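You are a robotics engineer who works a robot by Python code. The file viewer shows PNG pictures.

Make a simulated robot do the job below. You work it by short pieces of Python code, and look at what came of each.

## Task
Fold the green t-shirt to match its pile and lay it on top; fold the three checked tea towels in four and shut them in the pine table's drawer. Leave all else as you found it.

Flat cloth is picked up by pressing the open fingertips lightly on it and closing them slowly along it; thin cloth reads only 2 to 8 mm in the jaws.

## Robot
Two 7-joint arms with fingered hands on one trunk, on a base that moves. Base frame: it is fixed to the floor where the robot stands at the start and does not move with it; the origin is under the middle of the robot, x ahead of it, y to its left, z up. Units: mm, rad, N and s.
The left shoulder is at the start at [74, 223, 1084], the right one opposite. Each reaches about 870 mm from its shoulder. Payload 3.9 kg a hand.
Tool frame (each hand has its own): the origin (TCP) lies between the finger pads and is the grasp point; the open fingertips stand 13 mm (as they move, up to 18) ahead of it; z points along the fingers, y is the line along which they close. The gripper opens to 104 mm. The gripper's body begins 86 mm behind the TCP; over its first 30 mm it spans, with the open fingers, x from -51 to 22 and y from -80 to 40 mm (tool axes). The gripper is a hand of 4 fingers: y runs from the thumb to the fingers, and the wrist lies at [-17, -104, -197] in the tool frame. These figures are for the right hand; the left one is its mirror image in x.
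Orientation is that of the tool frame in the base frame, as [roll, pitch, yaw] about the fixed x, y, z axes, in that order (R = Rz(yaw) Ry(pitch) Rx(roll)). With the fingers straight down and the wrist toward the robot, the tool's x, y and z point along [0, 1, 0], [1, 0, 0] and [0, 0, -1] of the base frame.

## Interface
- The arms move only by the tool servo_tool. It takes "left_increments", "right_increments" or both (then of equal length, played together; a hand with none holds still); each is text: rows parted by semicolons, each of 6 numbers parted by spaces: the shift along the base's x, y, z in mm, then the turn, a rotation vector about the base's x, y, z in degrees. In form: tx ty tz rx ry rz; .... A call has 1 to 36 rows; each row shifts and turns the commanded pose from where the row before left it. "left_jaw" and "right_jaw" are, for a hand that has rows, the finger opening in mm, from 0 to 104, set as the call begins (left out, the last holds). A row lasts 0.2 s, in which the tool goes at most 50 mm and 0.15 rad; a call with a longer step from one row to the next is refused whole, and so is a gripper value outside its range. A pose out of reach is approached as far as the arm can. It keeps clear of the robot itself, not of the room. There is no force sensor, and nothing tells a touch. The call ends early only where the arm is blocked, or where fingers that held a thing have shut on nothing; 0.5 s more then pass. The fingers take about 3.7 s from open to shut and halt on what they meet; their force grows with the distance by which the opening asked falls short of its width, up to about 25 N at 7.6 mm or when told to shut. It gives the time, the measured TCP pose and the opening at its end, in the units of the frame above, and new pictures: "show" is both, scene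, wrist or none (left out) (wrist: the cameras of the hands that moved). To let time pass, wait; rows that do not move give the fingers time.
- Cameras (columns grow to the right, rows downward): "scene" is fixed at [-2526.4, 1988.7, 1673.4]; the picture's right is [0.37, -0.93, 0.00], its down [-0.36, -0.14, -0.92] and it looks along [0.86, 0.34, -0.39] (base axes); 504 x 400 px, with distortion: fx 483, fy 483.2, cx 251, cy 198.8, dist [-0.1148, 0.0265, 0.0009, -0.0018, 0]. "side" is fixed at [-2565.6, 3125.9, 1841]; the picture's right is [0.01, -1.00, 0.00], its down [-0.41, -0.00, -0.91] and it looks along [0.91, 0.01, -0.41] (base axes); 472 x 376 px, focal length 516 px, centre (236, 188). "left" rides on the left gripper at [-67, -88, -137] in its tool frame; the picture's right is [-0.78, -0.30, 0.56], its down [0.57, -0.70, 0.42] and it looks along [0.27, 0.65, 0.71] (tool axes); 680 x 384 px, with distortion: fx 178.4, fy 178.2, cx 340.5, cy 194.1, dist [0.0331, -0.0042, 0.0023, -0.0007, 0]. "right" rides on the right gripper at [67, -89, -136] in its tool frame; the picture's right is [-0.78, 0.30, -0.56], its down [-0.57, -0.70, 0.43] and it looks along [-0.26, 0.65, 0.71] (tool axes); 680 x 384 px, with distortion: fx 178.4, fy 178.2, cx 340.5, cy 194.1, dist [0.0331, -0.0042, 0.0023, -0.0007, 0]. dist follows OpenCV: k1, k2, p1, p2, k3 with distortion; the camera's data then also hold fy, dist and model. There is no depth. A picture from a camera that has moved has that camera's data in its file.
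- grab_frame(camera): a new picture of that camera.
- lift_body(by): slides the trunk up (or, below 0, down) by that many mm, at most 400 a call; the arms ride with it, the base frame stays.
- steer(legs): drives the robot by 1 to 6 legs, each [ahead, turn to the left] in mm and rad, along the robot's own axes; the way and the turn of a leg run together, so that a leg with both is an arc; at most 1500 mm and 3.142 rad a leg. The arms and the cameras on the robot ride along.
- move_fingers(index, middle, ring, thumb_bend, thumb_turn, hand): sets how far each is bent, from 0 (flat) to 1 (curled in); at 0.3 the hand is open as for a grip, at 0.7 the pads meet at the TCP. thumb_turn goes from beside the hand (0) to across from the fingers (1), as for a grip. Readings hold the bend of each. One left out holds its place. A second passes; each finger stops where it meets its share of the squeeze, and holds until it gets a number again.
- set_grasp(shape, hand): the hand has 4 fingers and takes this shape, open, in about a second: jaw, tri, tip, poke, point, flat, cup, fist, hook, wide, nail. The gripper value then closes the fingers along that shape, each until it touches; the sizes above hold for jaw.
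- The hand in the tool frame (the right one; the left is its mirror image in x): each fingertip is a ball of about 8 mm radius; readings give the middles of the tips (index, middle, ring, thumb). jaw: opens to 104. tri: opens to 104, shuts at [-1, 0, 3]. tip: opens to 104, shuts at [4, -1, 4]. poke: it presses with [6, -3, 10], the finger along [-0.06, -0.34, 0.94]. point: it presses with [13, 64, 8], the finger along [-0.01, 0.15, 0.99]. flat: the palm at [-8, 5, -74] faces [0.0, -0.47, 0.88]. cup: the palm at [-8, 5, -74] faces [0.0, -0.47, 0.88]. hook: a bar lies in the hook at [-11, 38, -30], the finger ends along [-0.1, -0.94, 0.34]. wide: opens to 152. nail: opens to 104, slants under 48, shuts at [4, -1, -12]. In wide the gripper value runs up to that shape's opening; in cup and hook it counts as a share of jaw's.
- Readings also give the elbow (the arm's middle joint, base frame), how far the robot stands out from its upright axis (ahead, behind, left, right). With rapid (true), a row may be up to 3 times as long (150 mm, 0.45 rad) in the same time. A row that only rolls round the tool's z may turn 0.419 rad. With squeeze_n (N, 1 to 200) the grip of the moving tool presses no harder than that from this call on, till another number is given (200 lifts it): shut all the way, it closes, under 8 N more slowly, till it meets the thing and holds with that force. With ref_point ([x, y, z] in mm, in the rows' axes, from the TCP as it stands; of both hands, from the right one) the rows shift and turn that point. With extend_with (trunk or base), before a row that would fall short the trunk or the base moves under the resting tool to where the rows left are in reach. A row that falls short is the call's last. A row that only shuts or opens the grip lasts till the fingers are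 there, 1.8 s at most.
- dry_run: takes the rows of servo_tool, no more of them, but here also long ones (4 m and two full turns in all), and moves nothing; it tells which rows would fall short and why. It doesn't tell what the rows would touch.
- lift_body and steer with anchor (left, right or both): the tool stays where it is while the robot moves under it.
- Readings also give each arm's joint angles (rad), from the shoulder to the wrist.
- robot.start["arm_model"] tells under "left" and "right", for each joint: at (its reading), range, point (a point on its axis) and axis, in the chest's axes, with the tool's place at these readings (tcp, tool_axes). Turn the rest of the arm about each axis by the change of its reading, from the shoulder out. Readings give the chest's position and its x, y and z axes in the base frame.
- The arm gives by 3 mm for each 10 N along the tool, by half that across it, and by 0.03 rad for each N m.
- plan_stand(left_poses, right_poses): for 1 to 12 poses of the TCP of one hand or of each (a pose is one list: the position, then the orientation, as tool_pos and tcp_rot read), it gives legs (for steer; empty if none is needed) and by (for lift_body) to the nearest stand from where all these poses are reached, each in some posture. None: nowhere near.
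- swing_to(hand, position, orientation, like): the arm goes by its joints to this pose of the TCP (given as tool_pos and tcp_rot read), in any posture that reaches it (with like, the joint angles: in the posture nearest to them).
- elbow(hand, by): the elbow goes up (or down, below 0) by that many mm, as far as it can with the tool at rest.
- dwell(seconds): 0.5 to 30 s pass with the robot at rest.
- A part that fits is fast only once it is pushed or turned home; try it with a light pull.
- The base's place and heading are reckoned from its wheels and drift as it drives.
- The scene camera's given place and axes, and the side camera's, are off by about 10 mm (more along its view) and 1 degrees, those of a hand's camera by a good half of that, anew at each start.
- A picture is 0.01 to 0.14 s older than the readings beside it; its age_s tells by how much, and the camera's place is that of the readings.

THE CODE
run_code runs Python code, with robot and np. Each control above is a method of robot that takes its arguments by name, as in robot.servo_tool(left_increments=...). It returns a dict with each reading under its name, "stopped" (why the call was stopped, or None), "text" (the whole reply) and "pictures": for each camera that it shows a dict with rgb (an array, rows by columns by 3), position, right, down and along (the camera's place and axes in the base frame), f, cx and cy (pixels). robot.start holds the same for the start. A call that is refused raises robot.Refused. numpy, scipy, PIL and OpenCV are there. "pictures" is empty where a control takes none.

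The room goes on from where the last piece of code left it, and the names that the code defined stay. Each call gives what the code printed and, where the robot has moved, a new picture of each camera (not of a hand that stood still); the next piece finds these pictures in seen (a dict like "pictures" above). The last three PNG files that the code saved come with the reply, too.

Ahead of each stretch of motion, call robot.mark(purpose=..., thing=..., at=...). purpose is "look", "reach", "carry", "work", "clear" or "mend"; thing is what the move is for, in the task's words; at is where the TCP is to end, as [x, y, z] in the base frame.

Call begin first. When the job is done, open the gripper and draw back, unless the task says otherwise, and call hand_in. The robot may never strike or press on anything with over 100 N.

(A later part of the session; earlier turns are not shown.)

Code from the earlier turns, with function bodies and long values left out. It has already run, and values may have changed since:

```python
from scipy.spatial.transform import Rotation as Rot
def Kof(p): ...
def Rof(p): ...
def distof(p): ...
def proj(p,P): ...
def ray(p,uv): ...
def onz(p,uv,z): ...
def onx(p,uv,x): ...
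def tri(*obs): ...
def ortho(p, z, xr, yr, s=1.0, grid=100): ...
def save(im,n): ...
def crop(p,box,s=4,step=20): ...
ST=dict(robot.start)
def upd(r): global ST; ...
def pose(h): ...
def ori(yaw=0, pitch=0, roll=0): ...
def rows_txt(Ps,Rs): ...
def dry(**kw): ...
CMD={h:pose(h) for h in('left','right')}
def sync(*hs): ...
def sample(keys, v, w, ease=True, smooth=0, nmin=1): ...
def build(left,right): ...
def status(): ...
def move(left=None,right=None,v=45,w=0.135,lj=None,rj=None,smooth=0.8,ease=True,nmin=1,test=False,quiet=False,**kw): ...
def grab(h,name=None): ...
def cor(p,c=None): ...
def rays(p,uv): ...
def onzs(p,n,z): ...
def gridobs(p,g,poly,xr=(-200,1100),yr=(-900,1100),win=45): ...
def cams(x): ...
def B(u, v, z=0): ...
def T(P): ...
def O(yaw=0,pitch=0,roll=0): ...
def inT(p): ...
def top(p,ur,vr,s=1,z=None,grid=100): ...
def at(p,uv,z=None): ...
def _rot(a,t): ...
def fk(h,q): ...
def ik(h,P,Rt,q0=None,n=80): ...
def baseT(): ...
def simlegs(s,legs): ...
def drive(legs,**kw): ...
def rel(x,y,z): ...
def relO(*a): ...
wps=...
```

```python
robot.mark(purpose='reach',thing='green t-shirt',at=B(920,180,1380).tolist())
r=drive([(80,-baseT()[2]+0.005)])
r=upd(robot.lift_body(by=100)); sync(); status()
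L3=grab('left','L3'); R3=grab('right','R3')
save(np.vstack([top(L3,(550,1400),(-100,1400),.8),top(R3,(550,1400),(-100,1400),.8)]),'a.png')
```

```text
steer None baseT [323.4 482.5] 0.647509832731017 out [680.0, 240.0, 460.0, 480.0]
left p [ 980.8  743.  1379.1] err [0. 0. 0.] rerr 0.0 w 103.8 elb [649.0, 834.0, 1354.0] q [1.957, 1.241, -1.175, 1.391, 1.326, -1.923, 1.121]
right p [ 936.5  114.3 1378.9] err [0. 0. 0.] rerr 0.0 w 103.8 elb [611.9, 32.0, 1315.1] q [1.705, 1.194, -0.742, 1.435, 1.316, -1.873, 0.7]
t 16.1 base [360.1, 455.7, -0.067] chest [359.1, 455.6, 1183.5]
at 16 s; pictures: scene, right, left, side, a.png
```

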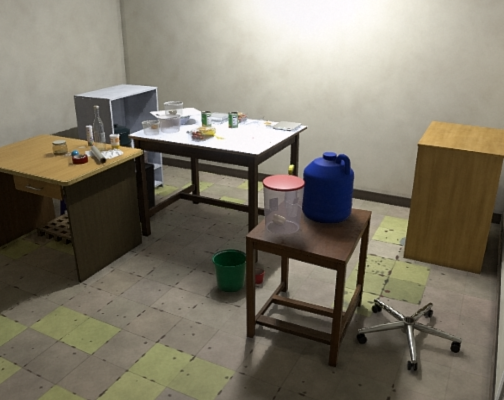

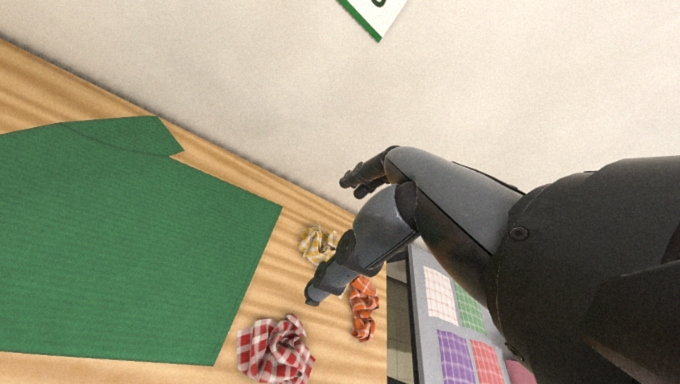

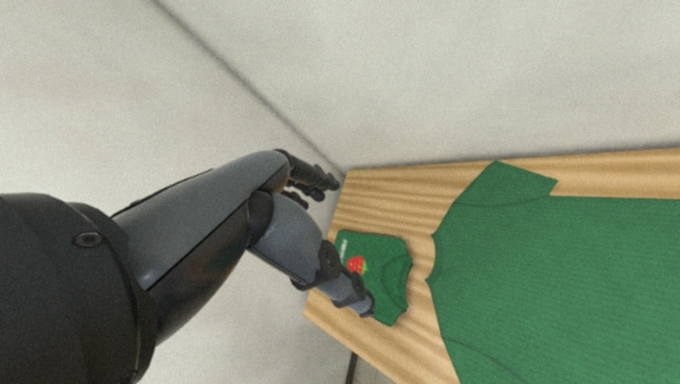

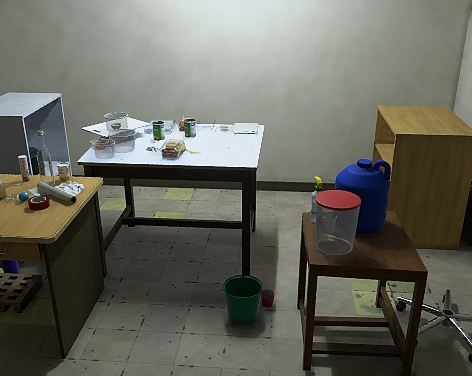

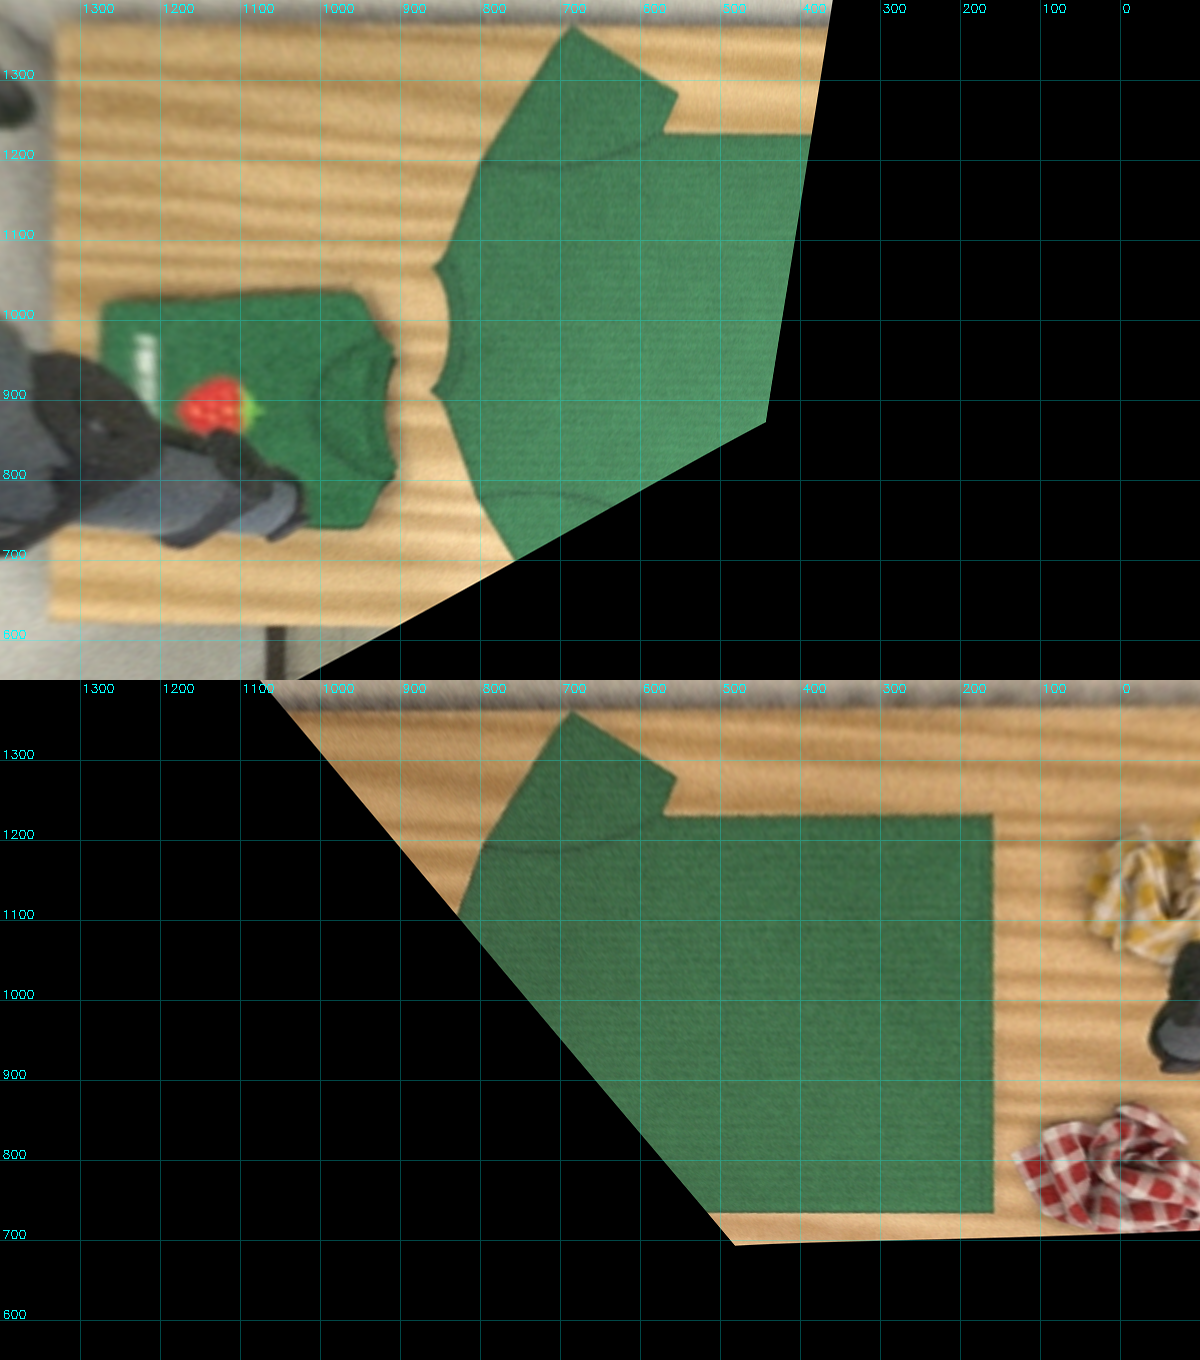

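```python
def W(u,v,z,*a): return (B(u,v,z),O(*a) if a else None)
def pT(h): return T(pose(h)[0])
def tips(h):
    P,Rr=pose(h); return np.array([T(q) for q in Rr.apply(np.array(ST[h+'_fingertips']))+P])
def status():
    for h in('left','right'):
        p,r=pose(h)
        print(h[0].upper(),'T',T(p),'err',T(p-CMD[h][0]),'rerr %.1f'%np.degrees((r*CMD[h][1].inv()).magnitude()),'w',ST[h+'_width'],'elb',T(ST[h+'_elbow']).round(),'q',np.round(ST[h+'_joint angles'],2).tolist())
        print('   tips',ST[h+'_fingertips'])
    b=baseT(); print('t',ST['clock'],'baseT',b[:2],'%.1f'%np.degrees(b[2]),'chest z',ST['chest position'][2])
def mark(purpose,thing,u,v,z): robot.mark(purpose=purpose,thing=thing,at=[round(float(a),1) for a in B(u,v,z)])
l=[W(646,680,870,0)]; r_=[W(767,205,870,0)]
move(left=l+[W(646,680,815),W(850,680,980),W(1020,680,830)],right=r_+[W(767,205,815),W(850,205,860),W(900,205,830)],test=True)
mark('reach','green t-shirt',646,680,870)
move(left=l,right=r_,lj=40,rj=40)
L4=grab('left','L4'); R4=grab('right','R4')
save(np.hstack([top(L4,(560,960),(400,800),1.8,grid=50),top(R4,(560,960),(50,450),1.8,grid=50)]),'a.png')
```

```text
27 rows: left hand would fall short: row 9, 10, 11, 12, 13, 14, 15, 22, 23, 24, 25, 26, 27 (row 9: joint 4 at its end (1 is at the shoulder); short by 42.0 mm and 0.052 rad; another posture of the arm reaches the last pose; with extend_with the robot looks for a place from which the rows are in reach)
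L T [ 779.7  748.6 1121.8] err [133.7  68.6 251.8] rerr 19.8 w 39.4 elb [ 501.  972. 1133.] q [0.5, 1.28, -0.05, 2.51, 1.1, -1.91, 1.28]
   tips [[-9.1, 27.3, 4.0], [11.3, 27.6, 4.2], [32.1, 28.1, -0.2], [-0.2, -29.9, 3.1]]
R T [ 839.   197.3 1106.6] err [ 72.   -7.7 236.6] rerr 4.6 w 39.4 elb [ 445.  -12. 1279.] q [0.9, 1.85, -0.68, 2.36, 1.38, -1.15, 1.05]
   tips [[9.7, 27.7, 3.8], [-10.7, 26.6, 4.4], [-32.2, 27.7, 1.1], [-0.1, -29.0, 3.1]]
t 19.4 baseT [323.4 482.5] 0.6 chest z 1182.8
at 19 s; pictures: scene, right, left, side, a.png
```

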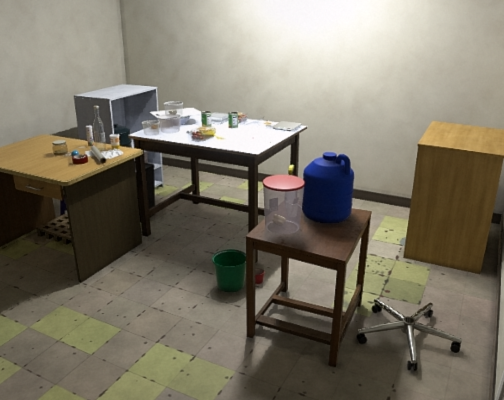

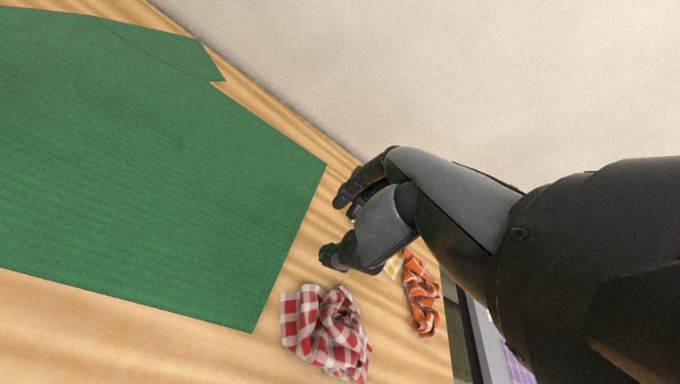

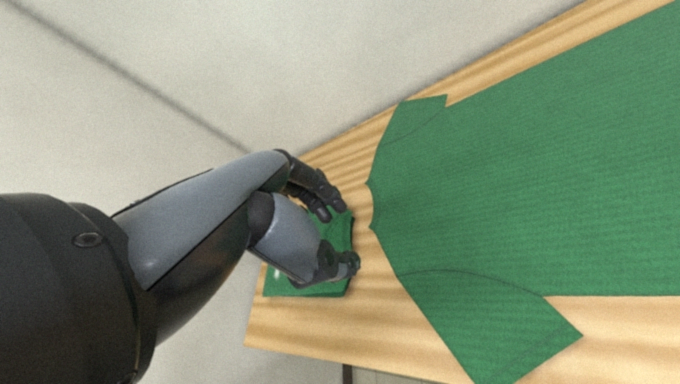

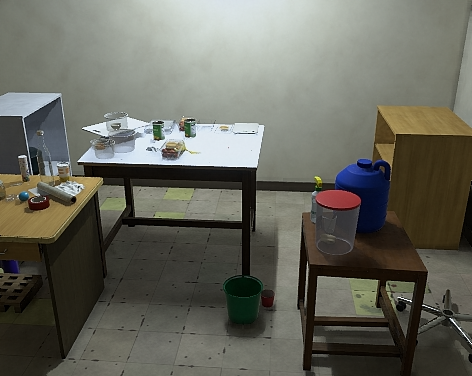

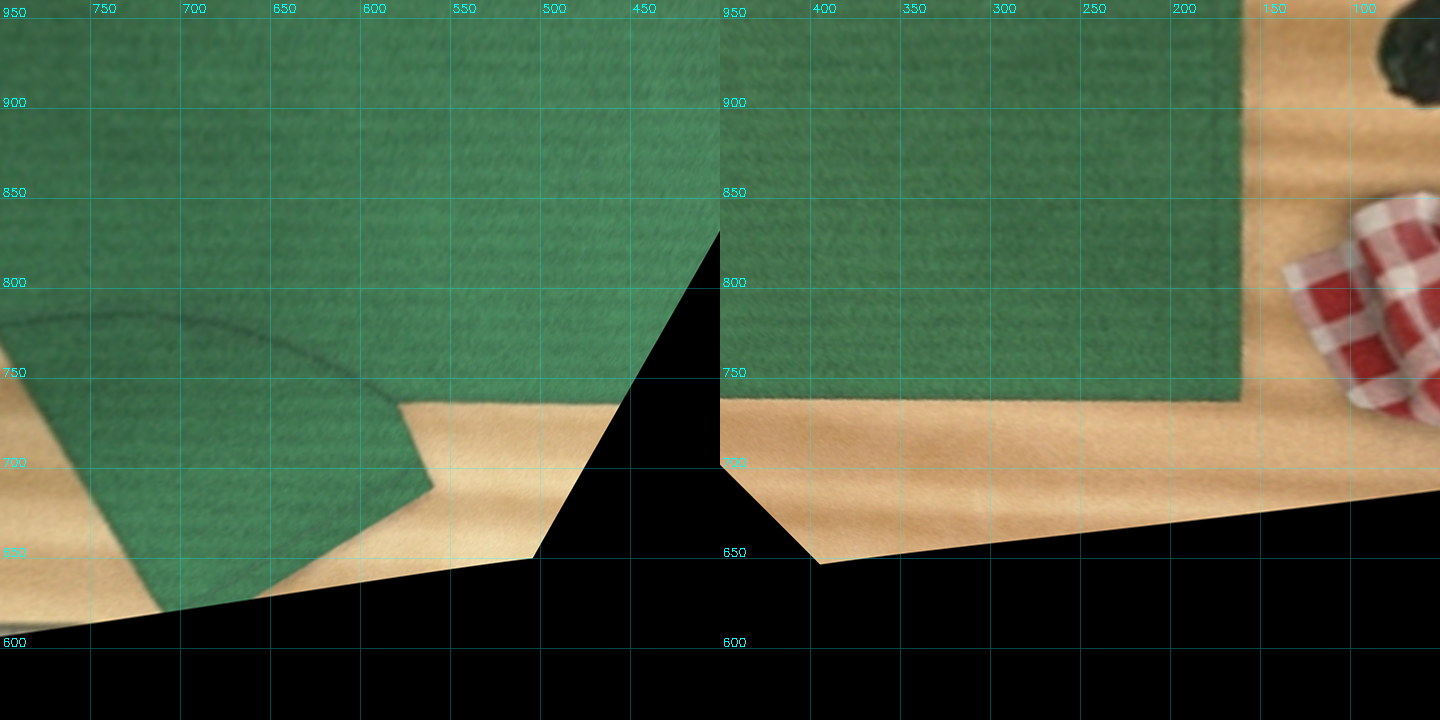

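```python
sync()
class Short(Exception): pass
def move(left=None,right=None,v=45,w=0.135,lj=None,rj=None,smooth=0.8,ease=True,nmin=1,test=False,quiet=False,check=True,tol=25,**kw):
    keys=build(left,right); out,N=sample(keys,v,w,ease,smooth,nmin)
    if test or check:
        idx=np.unique(np.round(np.linspace(0,N,min(N,36)+1)).astype(int))
        r=robot.dry_run(**{h+'_increments':rows_txt(out[h][0][idx],out[h][1][idx]) for h in out})
        msg='\n'.join(s for s in r['text'].split('\n') if 'fingertips at' not in s)
        ok='every row is in reach' in msg and 'fall short' not in msg
        if test: print(N,'rows:',msg); return ok
        if not ok: raise Short(msg)
    nch=int(np.ceil(N/36)); cuts=np.round(np.linspace(0,N,nch+1)).astype(int)
    for c in range(nch):
        i,j=cuts[c],cuts[c+1]
        a={h+'_increments':rows_txt(out[h][0][i:j+1],out[h][1][i:j+1]) for h in out}
        if c==0:
            if lj is not None: a['left_jaw']=lj
            if rj is not None: a['right_jaw']=rj
        r=upd(robot.servo_tool(**a,**kw))
        for h in out: CMD[h]=(out[h][0][j],out[h][1][int(j)])
        far=max(np.linalg.norm(pose(h)[0]-CMD[h][0]) for h in out)
        if r['stopped'] or far>tol:
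            print('STOPPED',r['stopped'],[s for s in r['text'].split('\n') if 'short' in s]); status(); sync(*out); raise RuntimeError('stopped')
    if not quiet: status()
    return r
for h in('left',):
    for q4 in(2.47,2.0,1.5,1.0,.5,.08):
        q=np.array(ST[h+'_joint angles']); q[3]=q4; p,Rm,pts,ax=fk(h,q); print(q4,np.linalg.norm(pts[5]-pts[1]))
def span(h,cz,y,z,R_):
    ok=[]
    for x0,step in((620,15),(605,-15)):
        q=np.array([.8,.6,0,1.6,1.0,-1.2,.3]) if h=='right' else np.array([.8,.6,0,1.6,1.0,-1.2,.3])
        for xx in range(x0,1000 if step>0 else 0,step):
            q,e,el=ik(h,np.array([xx,y,z-cz]),R_,q)
            if e<1.5: ok.append(xx)
            else: break
    return (min(ok),max(ok)) if ok else None
for cz in(1183,1260,1330,1400):
    print(cz,[(z,[span('left',cz,y,z,ori()) for y in(0,200,350)]) for z in(812,950)])
```

```text
2.47 318.3903182241625
2.0 437.81116817250285
1.5 539.7114043973464
1.0 608.8110439991766
0.5 640.5742548749065
0.08 636.826984049553
1183 [(812, [(5, 770), (350, 800), (305, 785)]), (950, [(395, 800), (425, 830), (410, 815)])]
1260 [(812, [(5, 740), (5, 770), (200, 755)]), (950, [(5, 785), (395, 815), (380, 800)])]
1330 [(812, [(5, 695), (5, 740), (125, 725)]), (950, [(5, 770), (335, 800), (305, 785)])]
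1400 [(812, [(5, 650), (5, 695), (5, 665)]), (950, [(5, 740), (5, 770), (185, 755)])]
at 19 s; pictures: none, as the robot has not moved
```

```python
mark('reach','green t-shirt',650,684,850)
upd(robot.lift_body(by=135)); sync()
l=[W(770,720,1010,12),W(650,684,850,0)]; r_=[W(810,200,1010,0),W(768,205,850,0)]
ok=move(left=l+[W(646,684,815),W(720,684,930),W(850,684,980),W(960,684,930),W(1020,684,830)],right=r_+[W(767,205,815),W(800,205,850),W(850,205,860),W(880,205,850),W(900,205,830)],test=True)
if ok:
    move(left=l,right=r_)
    L5=grab('left','L5'); R5=grab('right','R5')
    save(np.hstack([top(L5,(560,860),(500,800),2.4,grid=50),top(R5,(660,960),(100,400),2.4,grid=50)]),'a.png')
```

```text
24 rows: left hand would fall short: row 2, 3, 4, 9, 10, 11 (row 2: joint 4, 6 at its end (1 is at the shoulder); short by 41.0 mm and 0.035 rad; another posture of the arm reaches the last pose; with extend_with the robot looks for a place from which the rows are in reach)
at 22 s; pictures: scene, right, left, side
```

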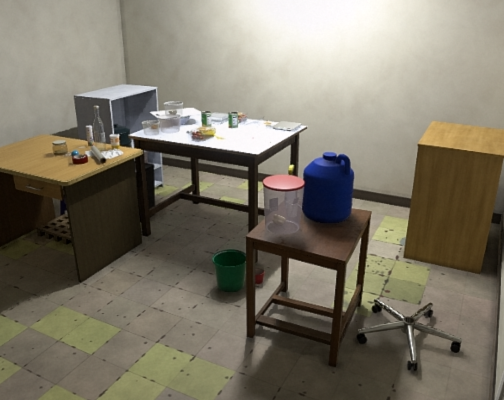

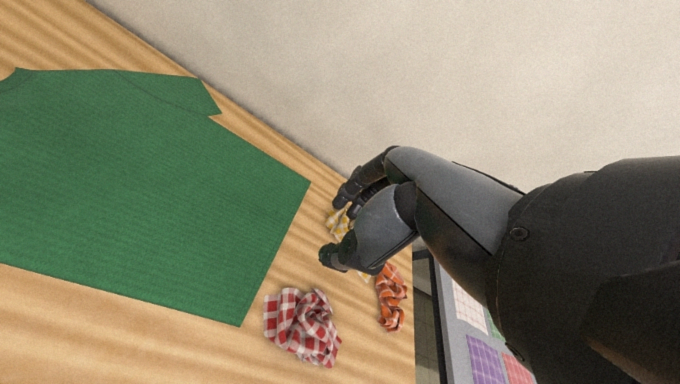

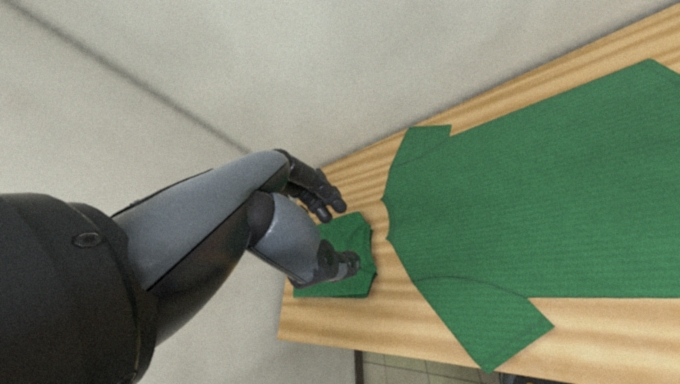

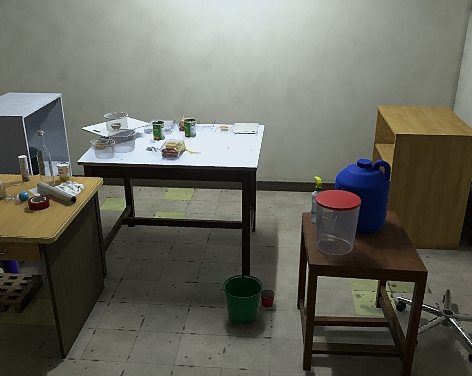

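```python
def wdist(h,P,R_,base=None,cz=None):
    b=baseT() if base is None else base; cz=ST['chest position'][2] if cz is None else cz
    sg=1 if h=='left' else -1
    w_=T(P+R_.apply([17*sg,-104,-197])); c,s=np.cos(b[2]),np.sin(b[2])
    sh=np.array([b[0]+c*72-s*223*sg,b[1]+s*72+c*223*sg,cz]); return np.linalg.norm(w_-sh)
def wd(left=None,right=None):
    out,N=sample(build(left,right),45,.135,True,.8)
    for h in out: print(h,[int(wdist(h,out[h][0][i],out[h][1][i])) for i in range(N+1)])
LS=grab('left','L4b'); print('tip',at(LS,(487.5,373.5)),at(LS,(554,326.5)))
l=[W(825,735,1150,14),W(800,705,960,5),W(650,684,850,0)]; r_=[W(835,200,1150,0),W(800,203,960,0),W(768,205,850,0)]
l2=[W(646,684,815),W(745,684,900),W(850,684,965),W(960,684,920),W(1020,684,830)]; r2=[W(767,205,815),W(805,205,845),W(850,205,860),W(880,205,850),W(900,205,830)]
wd(l+l2,r_+r2)
ok=move(left=l+l2,right=r_+r2,test=True)
if ok:
    move(left=l,right=r_)
    L5=grab('left','L5'); R5=grab('right','R5')
    save(np.hstack([top(L5,(560,860),(500,800),2.4,grid=50),top(R5,(660,960),(100,400),2.4,grid=50)]),'a.png')
```

```text
tip [606.5 695.3 798. ] [689.  560.7 798. ]
left [313, 313, 315, 322, 323, 320, 322, 330, 334, 326, 315, 310, 314, 329, 333, 330, 333, 345, 364, 392, 431, 474, 514, 552, 586, 599]
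right [364, 360, 352, 344, 337, 332, 331, 337, 346, 354, 362, 372, 385, 403, 412, 414, 417, 424, 432, 442, 452, 463, 474, 485, 495, 499]
25 rows: every row is in reach
L T [649.7 684.7 850.3] err [-0.3  0.7  0.3] rerr 0.5 w 39.4 elb [ 339.  950. 1168.] q [-0.28, 1.09, -0.92, 2.25, -0.35, -0.95, 1.41]
   tips [[-9.5, 26.9, 3.6], [11.3, 27.6, 4.2], [32.1, 28.1, -0.2], [-0.2, -29.9, 3.1]]
R T [767.5 205.5 850.3] err [-0.5  0.5  0.3] rerr 0.6 w 39.1 elb [ 441.  -12. 1226.] q [0.16, 1.32, -1.09, 2.04, -0.04, -0.71, 1.53]
   tips [[9.7, 27.7, 3.8], [-10.7, 26.6, 4.4], [-32.2, 27.7, 1.1], [-0.1, -29.0, 3.1]]
t 24.9 baseT [323.5 482.5] 0.6 chest z 1318.7
at 25 s; pictures: scene, right, left, side, a.png
```

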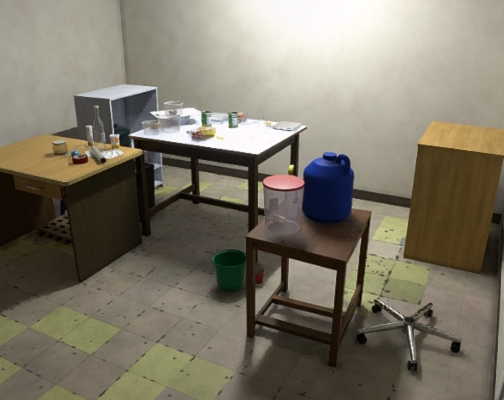

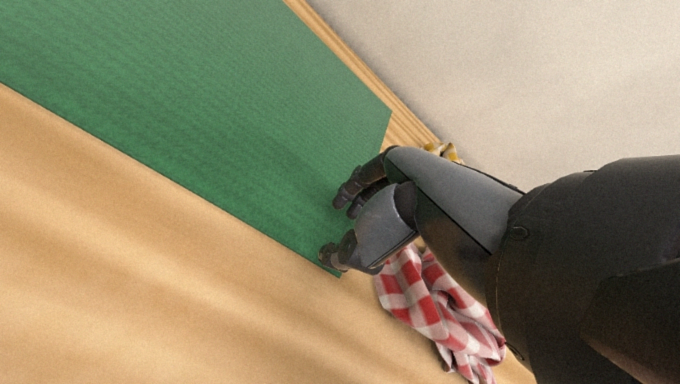

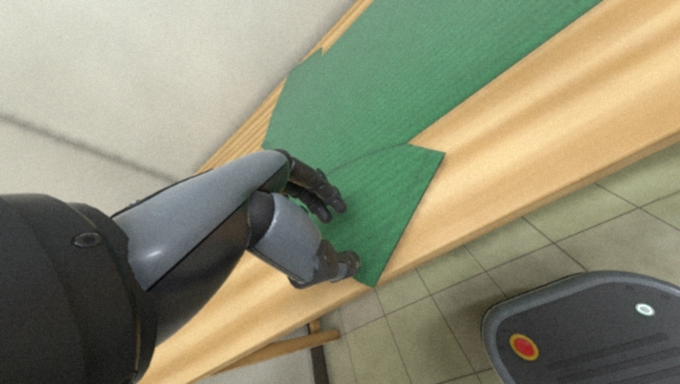

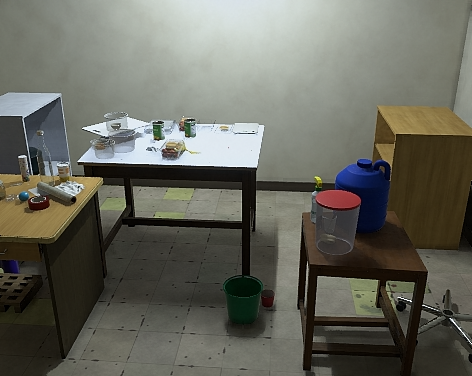

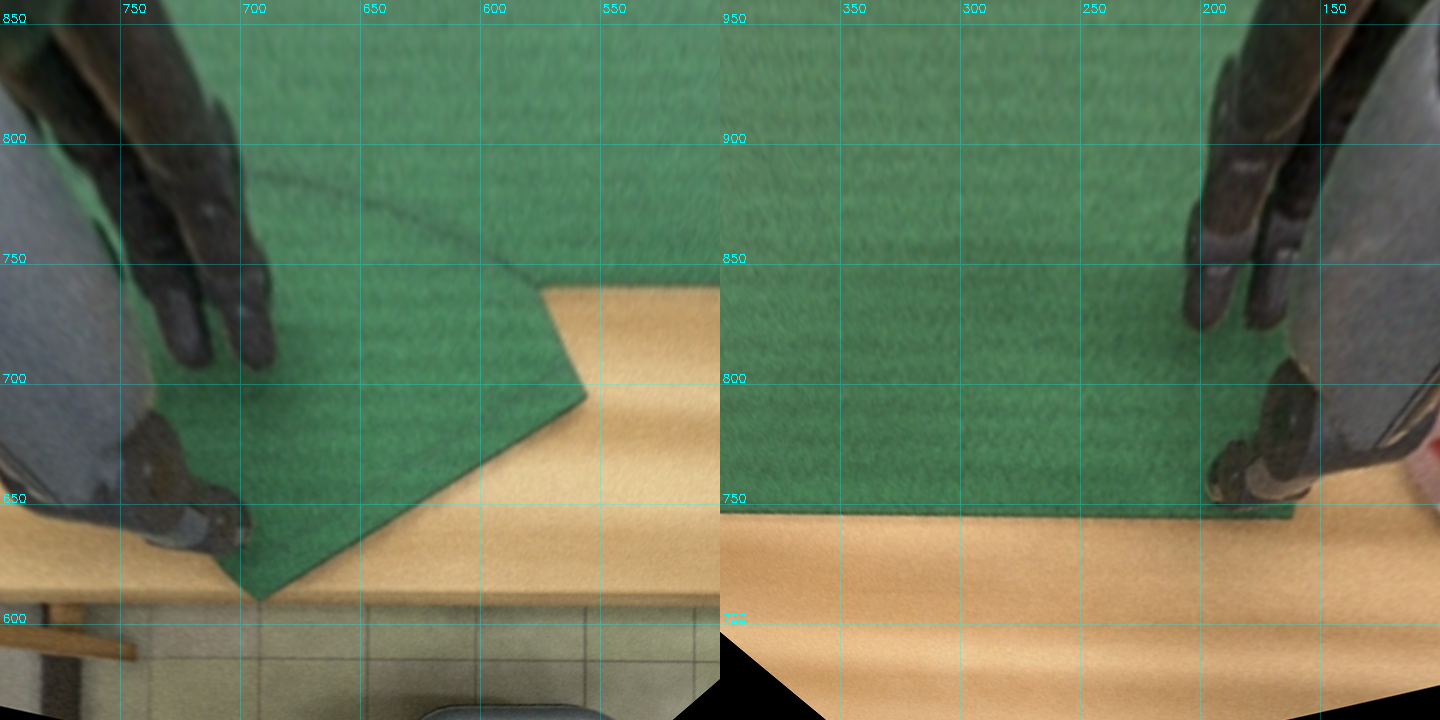

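```python
def brief(hs=('left','right')):
    for h in hs:
        p,r=pose(h); print(h[0].upper(),'cmd z %.1f'%CMD[h][0][2],'err',T(p-CMD[h][0]),'rot',(r*CMD[h][1].inv()).as_rotvec(degrees=True),'w',ST[h+'_width'],'tips',ST[h+'_fingertips'],ST[h+'_bend'])
mark('reach','green t-shirt',655,686,810)
move(left=W(655,686,816),right=W(779,198,816),v=20,quiet=True); brief()
move(left=W(655,686,810),right=W(779,198,810),v=4,quiet=True); brief()
L6=grab('left'); R6=grab('right')
save(np.hstack([crop(L6,(280,150,420,310),5),crop(R6,(260,150,400,310),5)]),'a.png')
```

```text
L cmd z 816.0 err [0.  0.5 1.2] rot [-0.1  0.4  0.4] w 39.4 tips [[-9.5, 26.9, 3.6], [11.3, 27.6, 4.2], [32.1, 28.1, -0.2], [-0.2, -29.9, 3.1]] [0.55, 0.55, 0.54, 0.55, 1.0]
R cmd z 816.0 err [-0.1  0.2  1.6] rot [ 0.1 -0.5  0.5] w 39.1 tips [[9.7, 27.7, 3.8], [-10.7, 26.6, 4.4], [-32.2, 27.7, 1.1], [-0.1, -29.0, 3.1]] [0.55, 0.55, 0.54, 0.55, 1.0]
L cmd z 810.0 err [0.1 0.4 5.2] rot [-0.3 -0.1  0.3] w 39.7 tips [[-9.5, 26.9, 3.6], [11.3, 27.6, 4.2], [32.1, 28.1, -0.2], [-0.2, -29.9, 3.1]] [0.55, 0.55, 0.54, 0.55, 1.0]
R cmd z 810.0 err [0.  0.7 6.9] rot [ 0.1 -0.7  0.5] w 40.6 tips [[9.5, 28.1, 4.1], [-10.9, 27.6, 4.5], [-32.2, 27.7, 1.1], [-0.1, -29.0, 3.1]] [0.55, 0.55, 0.54, 0.55, 1.0]
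at 27 s; pictures: scene, right, left, side, a.png
```

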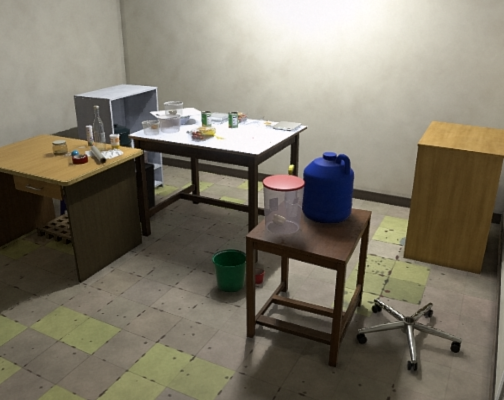

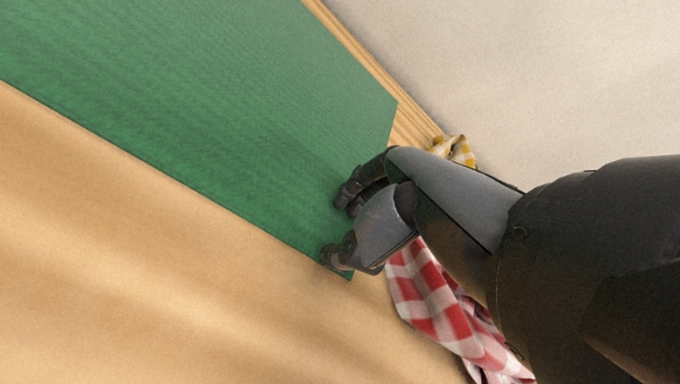

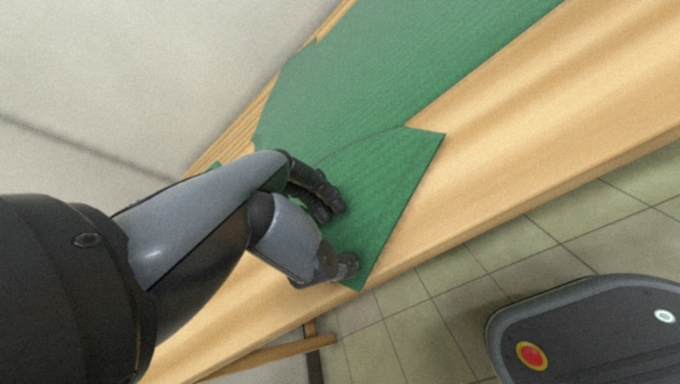

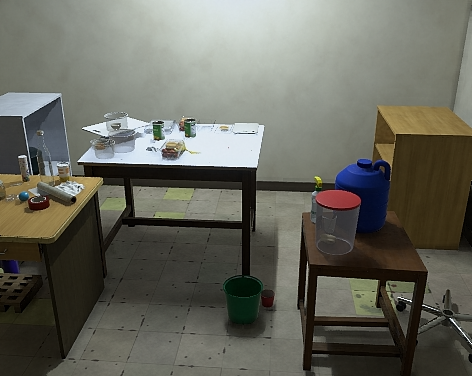

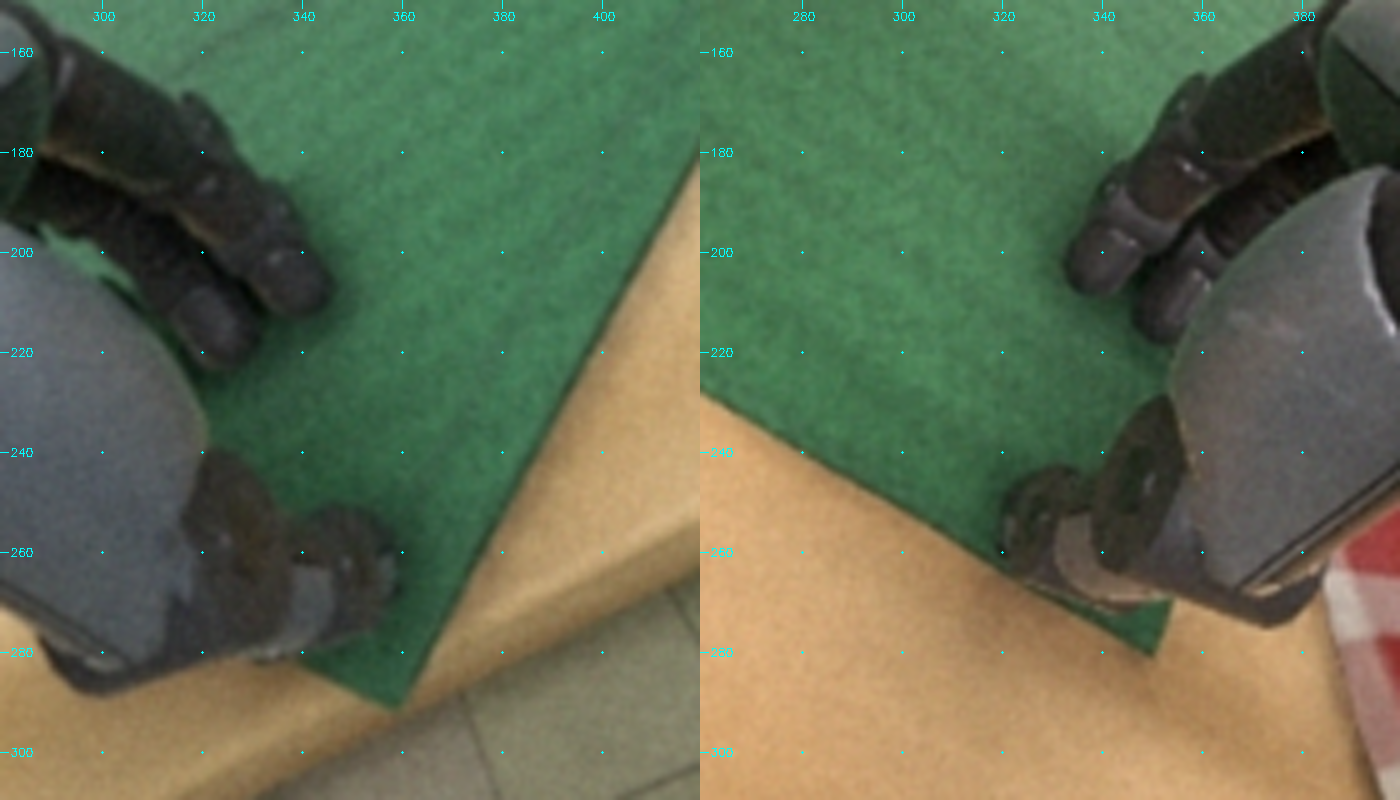

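```python
ZT=803.
def raw(rows,lj=None,rj=None,**kw):
    # rows: {hand: list of T-frame shifts}
    a={}
    for h,rs in rows.items():
        a[h+'_increments']='; '.join('%.3f %.3f %.3f 0 0 0'%tuple(B(*d)) for d in rs)
    if lj is not None: a['left_jaw']=lj
    if rj is not None: a['right_jaw']=rj
    r=upd(robot.servo_tool(**a,**kw))
    for h,rs in rows.items(): CMD[h]=(CMD[h][0]+B(*np.sum(rs,0)),CMD[h][1])
    if r['stopped']: print('STOPPED',r['stopped']); sync(*rows)
    return r
mark('work','green t-shirt',675,686,813)
rs=[(2.8,0,3)]+[(2.8,0,0)]*6+[(0,0,0)]*2
r=raw({'left':rs,'right':rs},lj=0,rj=0); brief(); print(ST['clock'])
L6=grab('left'); R6=grab('right')
save(np.hstack([crop(L6,(280,150,420,310),5),crop(R6,(260,150,400,310),5)]),'a.png')
```

```text
L cmd z 813.0 err [ 0.3 -0.   3.1] rot [-0.3  0.1  0.3] w 0.0 tips [[-6.3, 4.6, 3.8], [11.3, 4.1, 4.7], [28.9, 0.7, 0.8], [0.7, -9.1, 4.3]] [0.68, 0.71, 0.72, 0.7, 1.0]
R cmd z 813.0 err [0.7 1.  4.4] rot [ 0.1 -0.6  0.7] w 0.0 tips [[7.6, 3.7, 3.4], [-10.3, 3.5, 4.0], [-28.7, -0.8, 0.0], [-1.1, -12.8, 2.2]] [0.71, 0.71, 0.72, 0.67, 1.0]
29.3
at 29 s; pictures: scene, right, left, side, a.png
```

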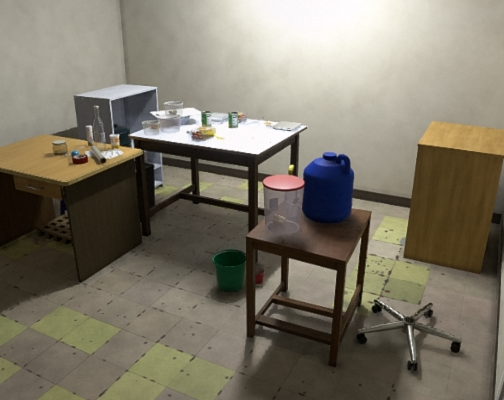

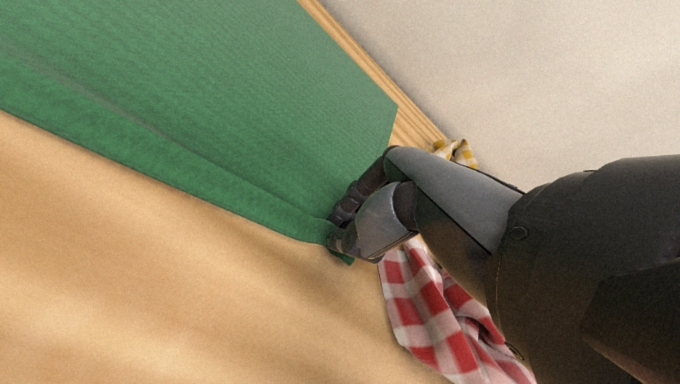

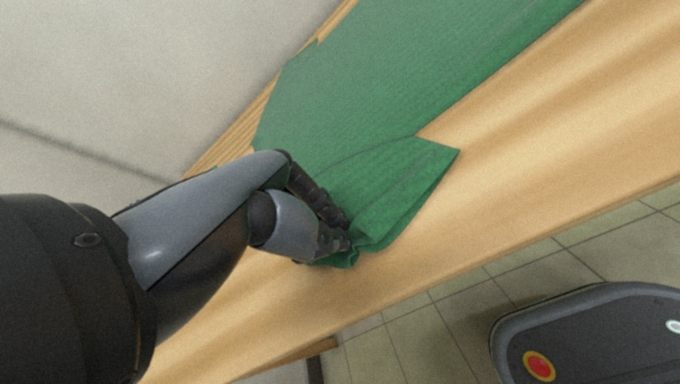

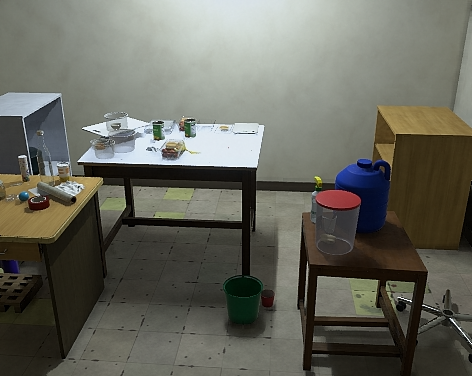

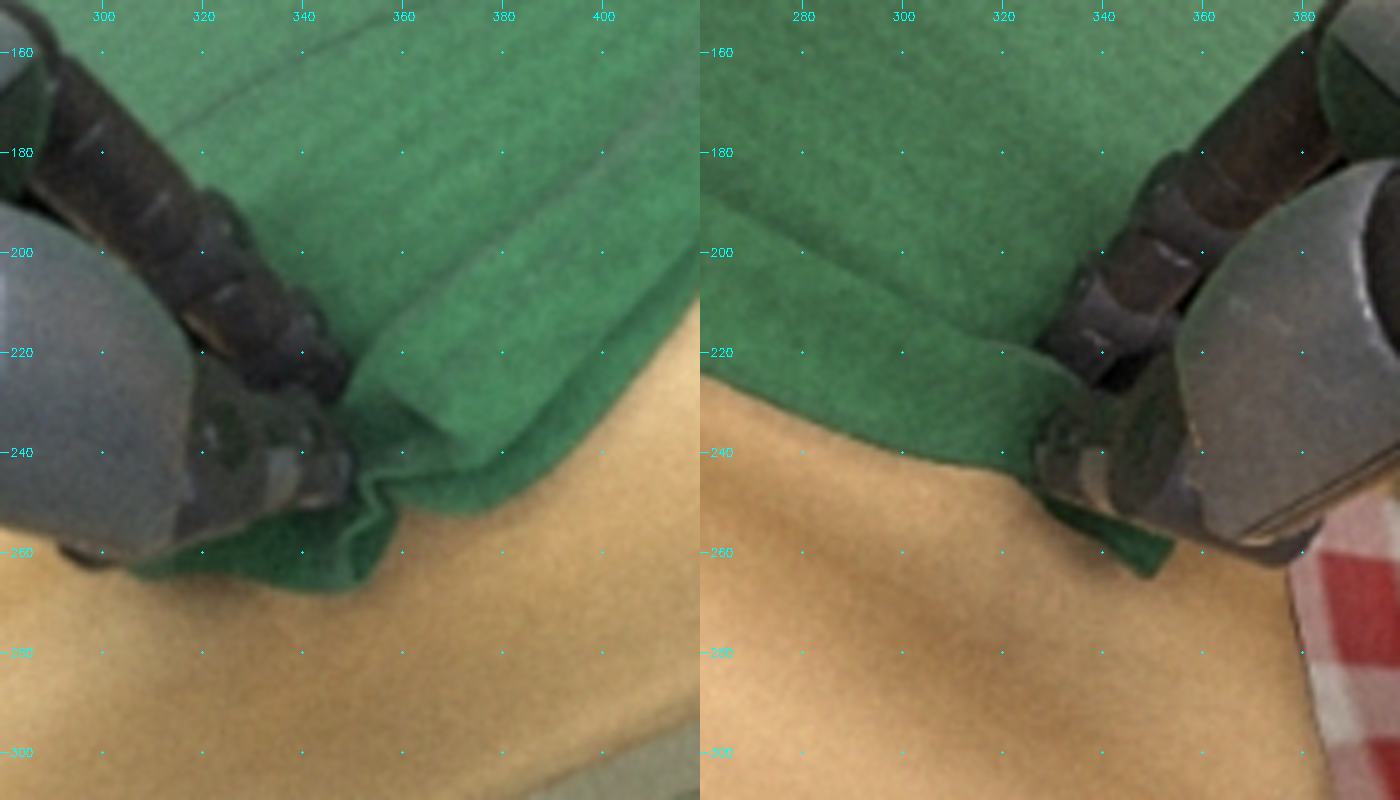

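```python
mark('work','green t-shirt',850,684,965)
move(left=[W(700,686,860),W(760,686,925),W(850,684,965)],right=[W(808,198,835),W(825,198,852),W(852,198,860)],v=30); 
L7=grab('left'); R7=grab('right')
```

```text
L T [850.4 684.5 966.6] err [0.4 0.5 1.6] rerr 0.2 w 0.0 elb [ 487.  936. 1166.] q [0.32, 1.02, -0.78, 2.13, 0.35, -1.17, 1.09]
   tips [[-6.7, 3.9, 5.0], [11.2, 4.4, 3.7], [28.9, 0.7, 0.8], [0.9, -8.8, 4.1]]
R T [851.6 198.1 861.1] err [-0.4  0.1  1.1] rerr 0.6 w 0.0 elb [ 491.    5. 1217.] q [0.4, 1.23, -1.14, 1.86, 0.22, -0.68, 1.36]
   tips [[7.6, 3.7, 3.4], [-11.2, 5.0, 5.0], [-28.7, -0.8, 0.0], [-1.1, -9.9, 2.8]]
t 31.8 baseT [323.4 482.5] 0.6 chest z 1318.3
at 32 s; pictures: scene, right, left, side
```

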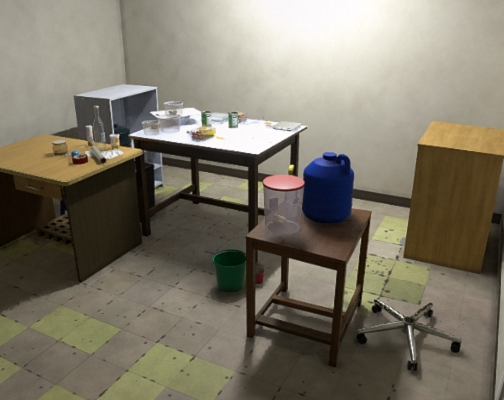

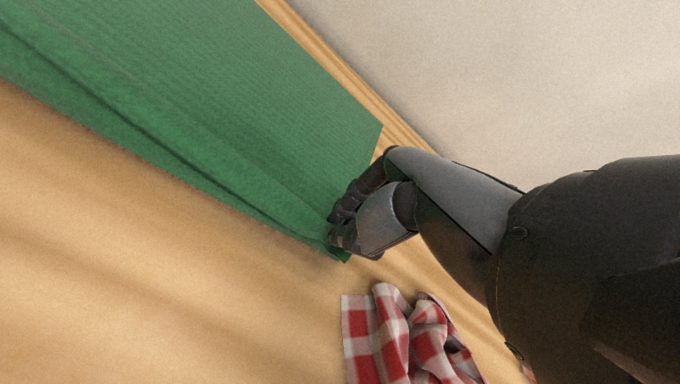

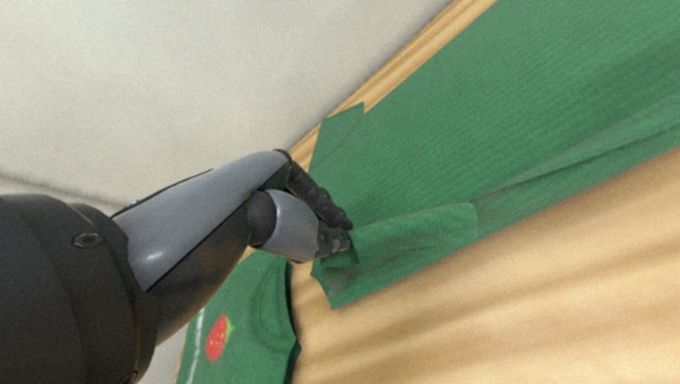

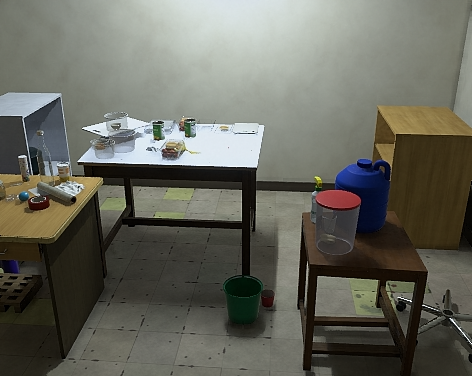

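```python
save(np.vstack([top(L7,(700,1300),(100,950),1.2,grid=50),top(R7,(700,1300),(100,950),1.2,grid=50)]),'a.png')
save(np.vstack([crop(L7,(290,60,680,330),3),crop(R7,(0,10,390,280),3)]),'b.png')
```

```text
at 32 s; pictures: a.png, b.png
```

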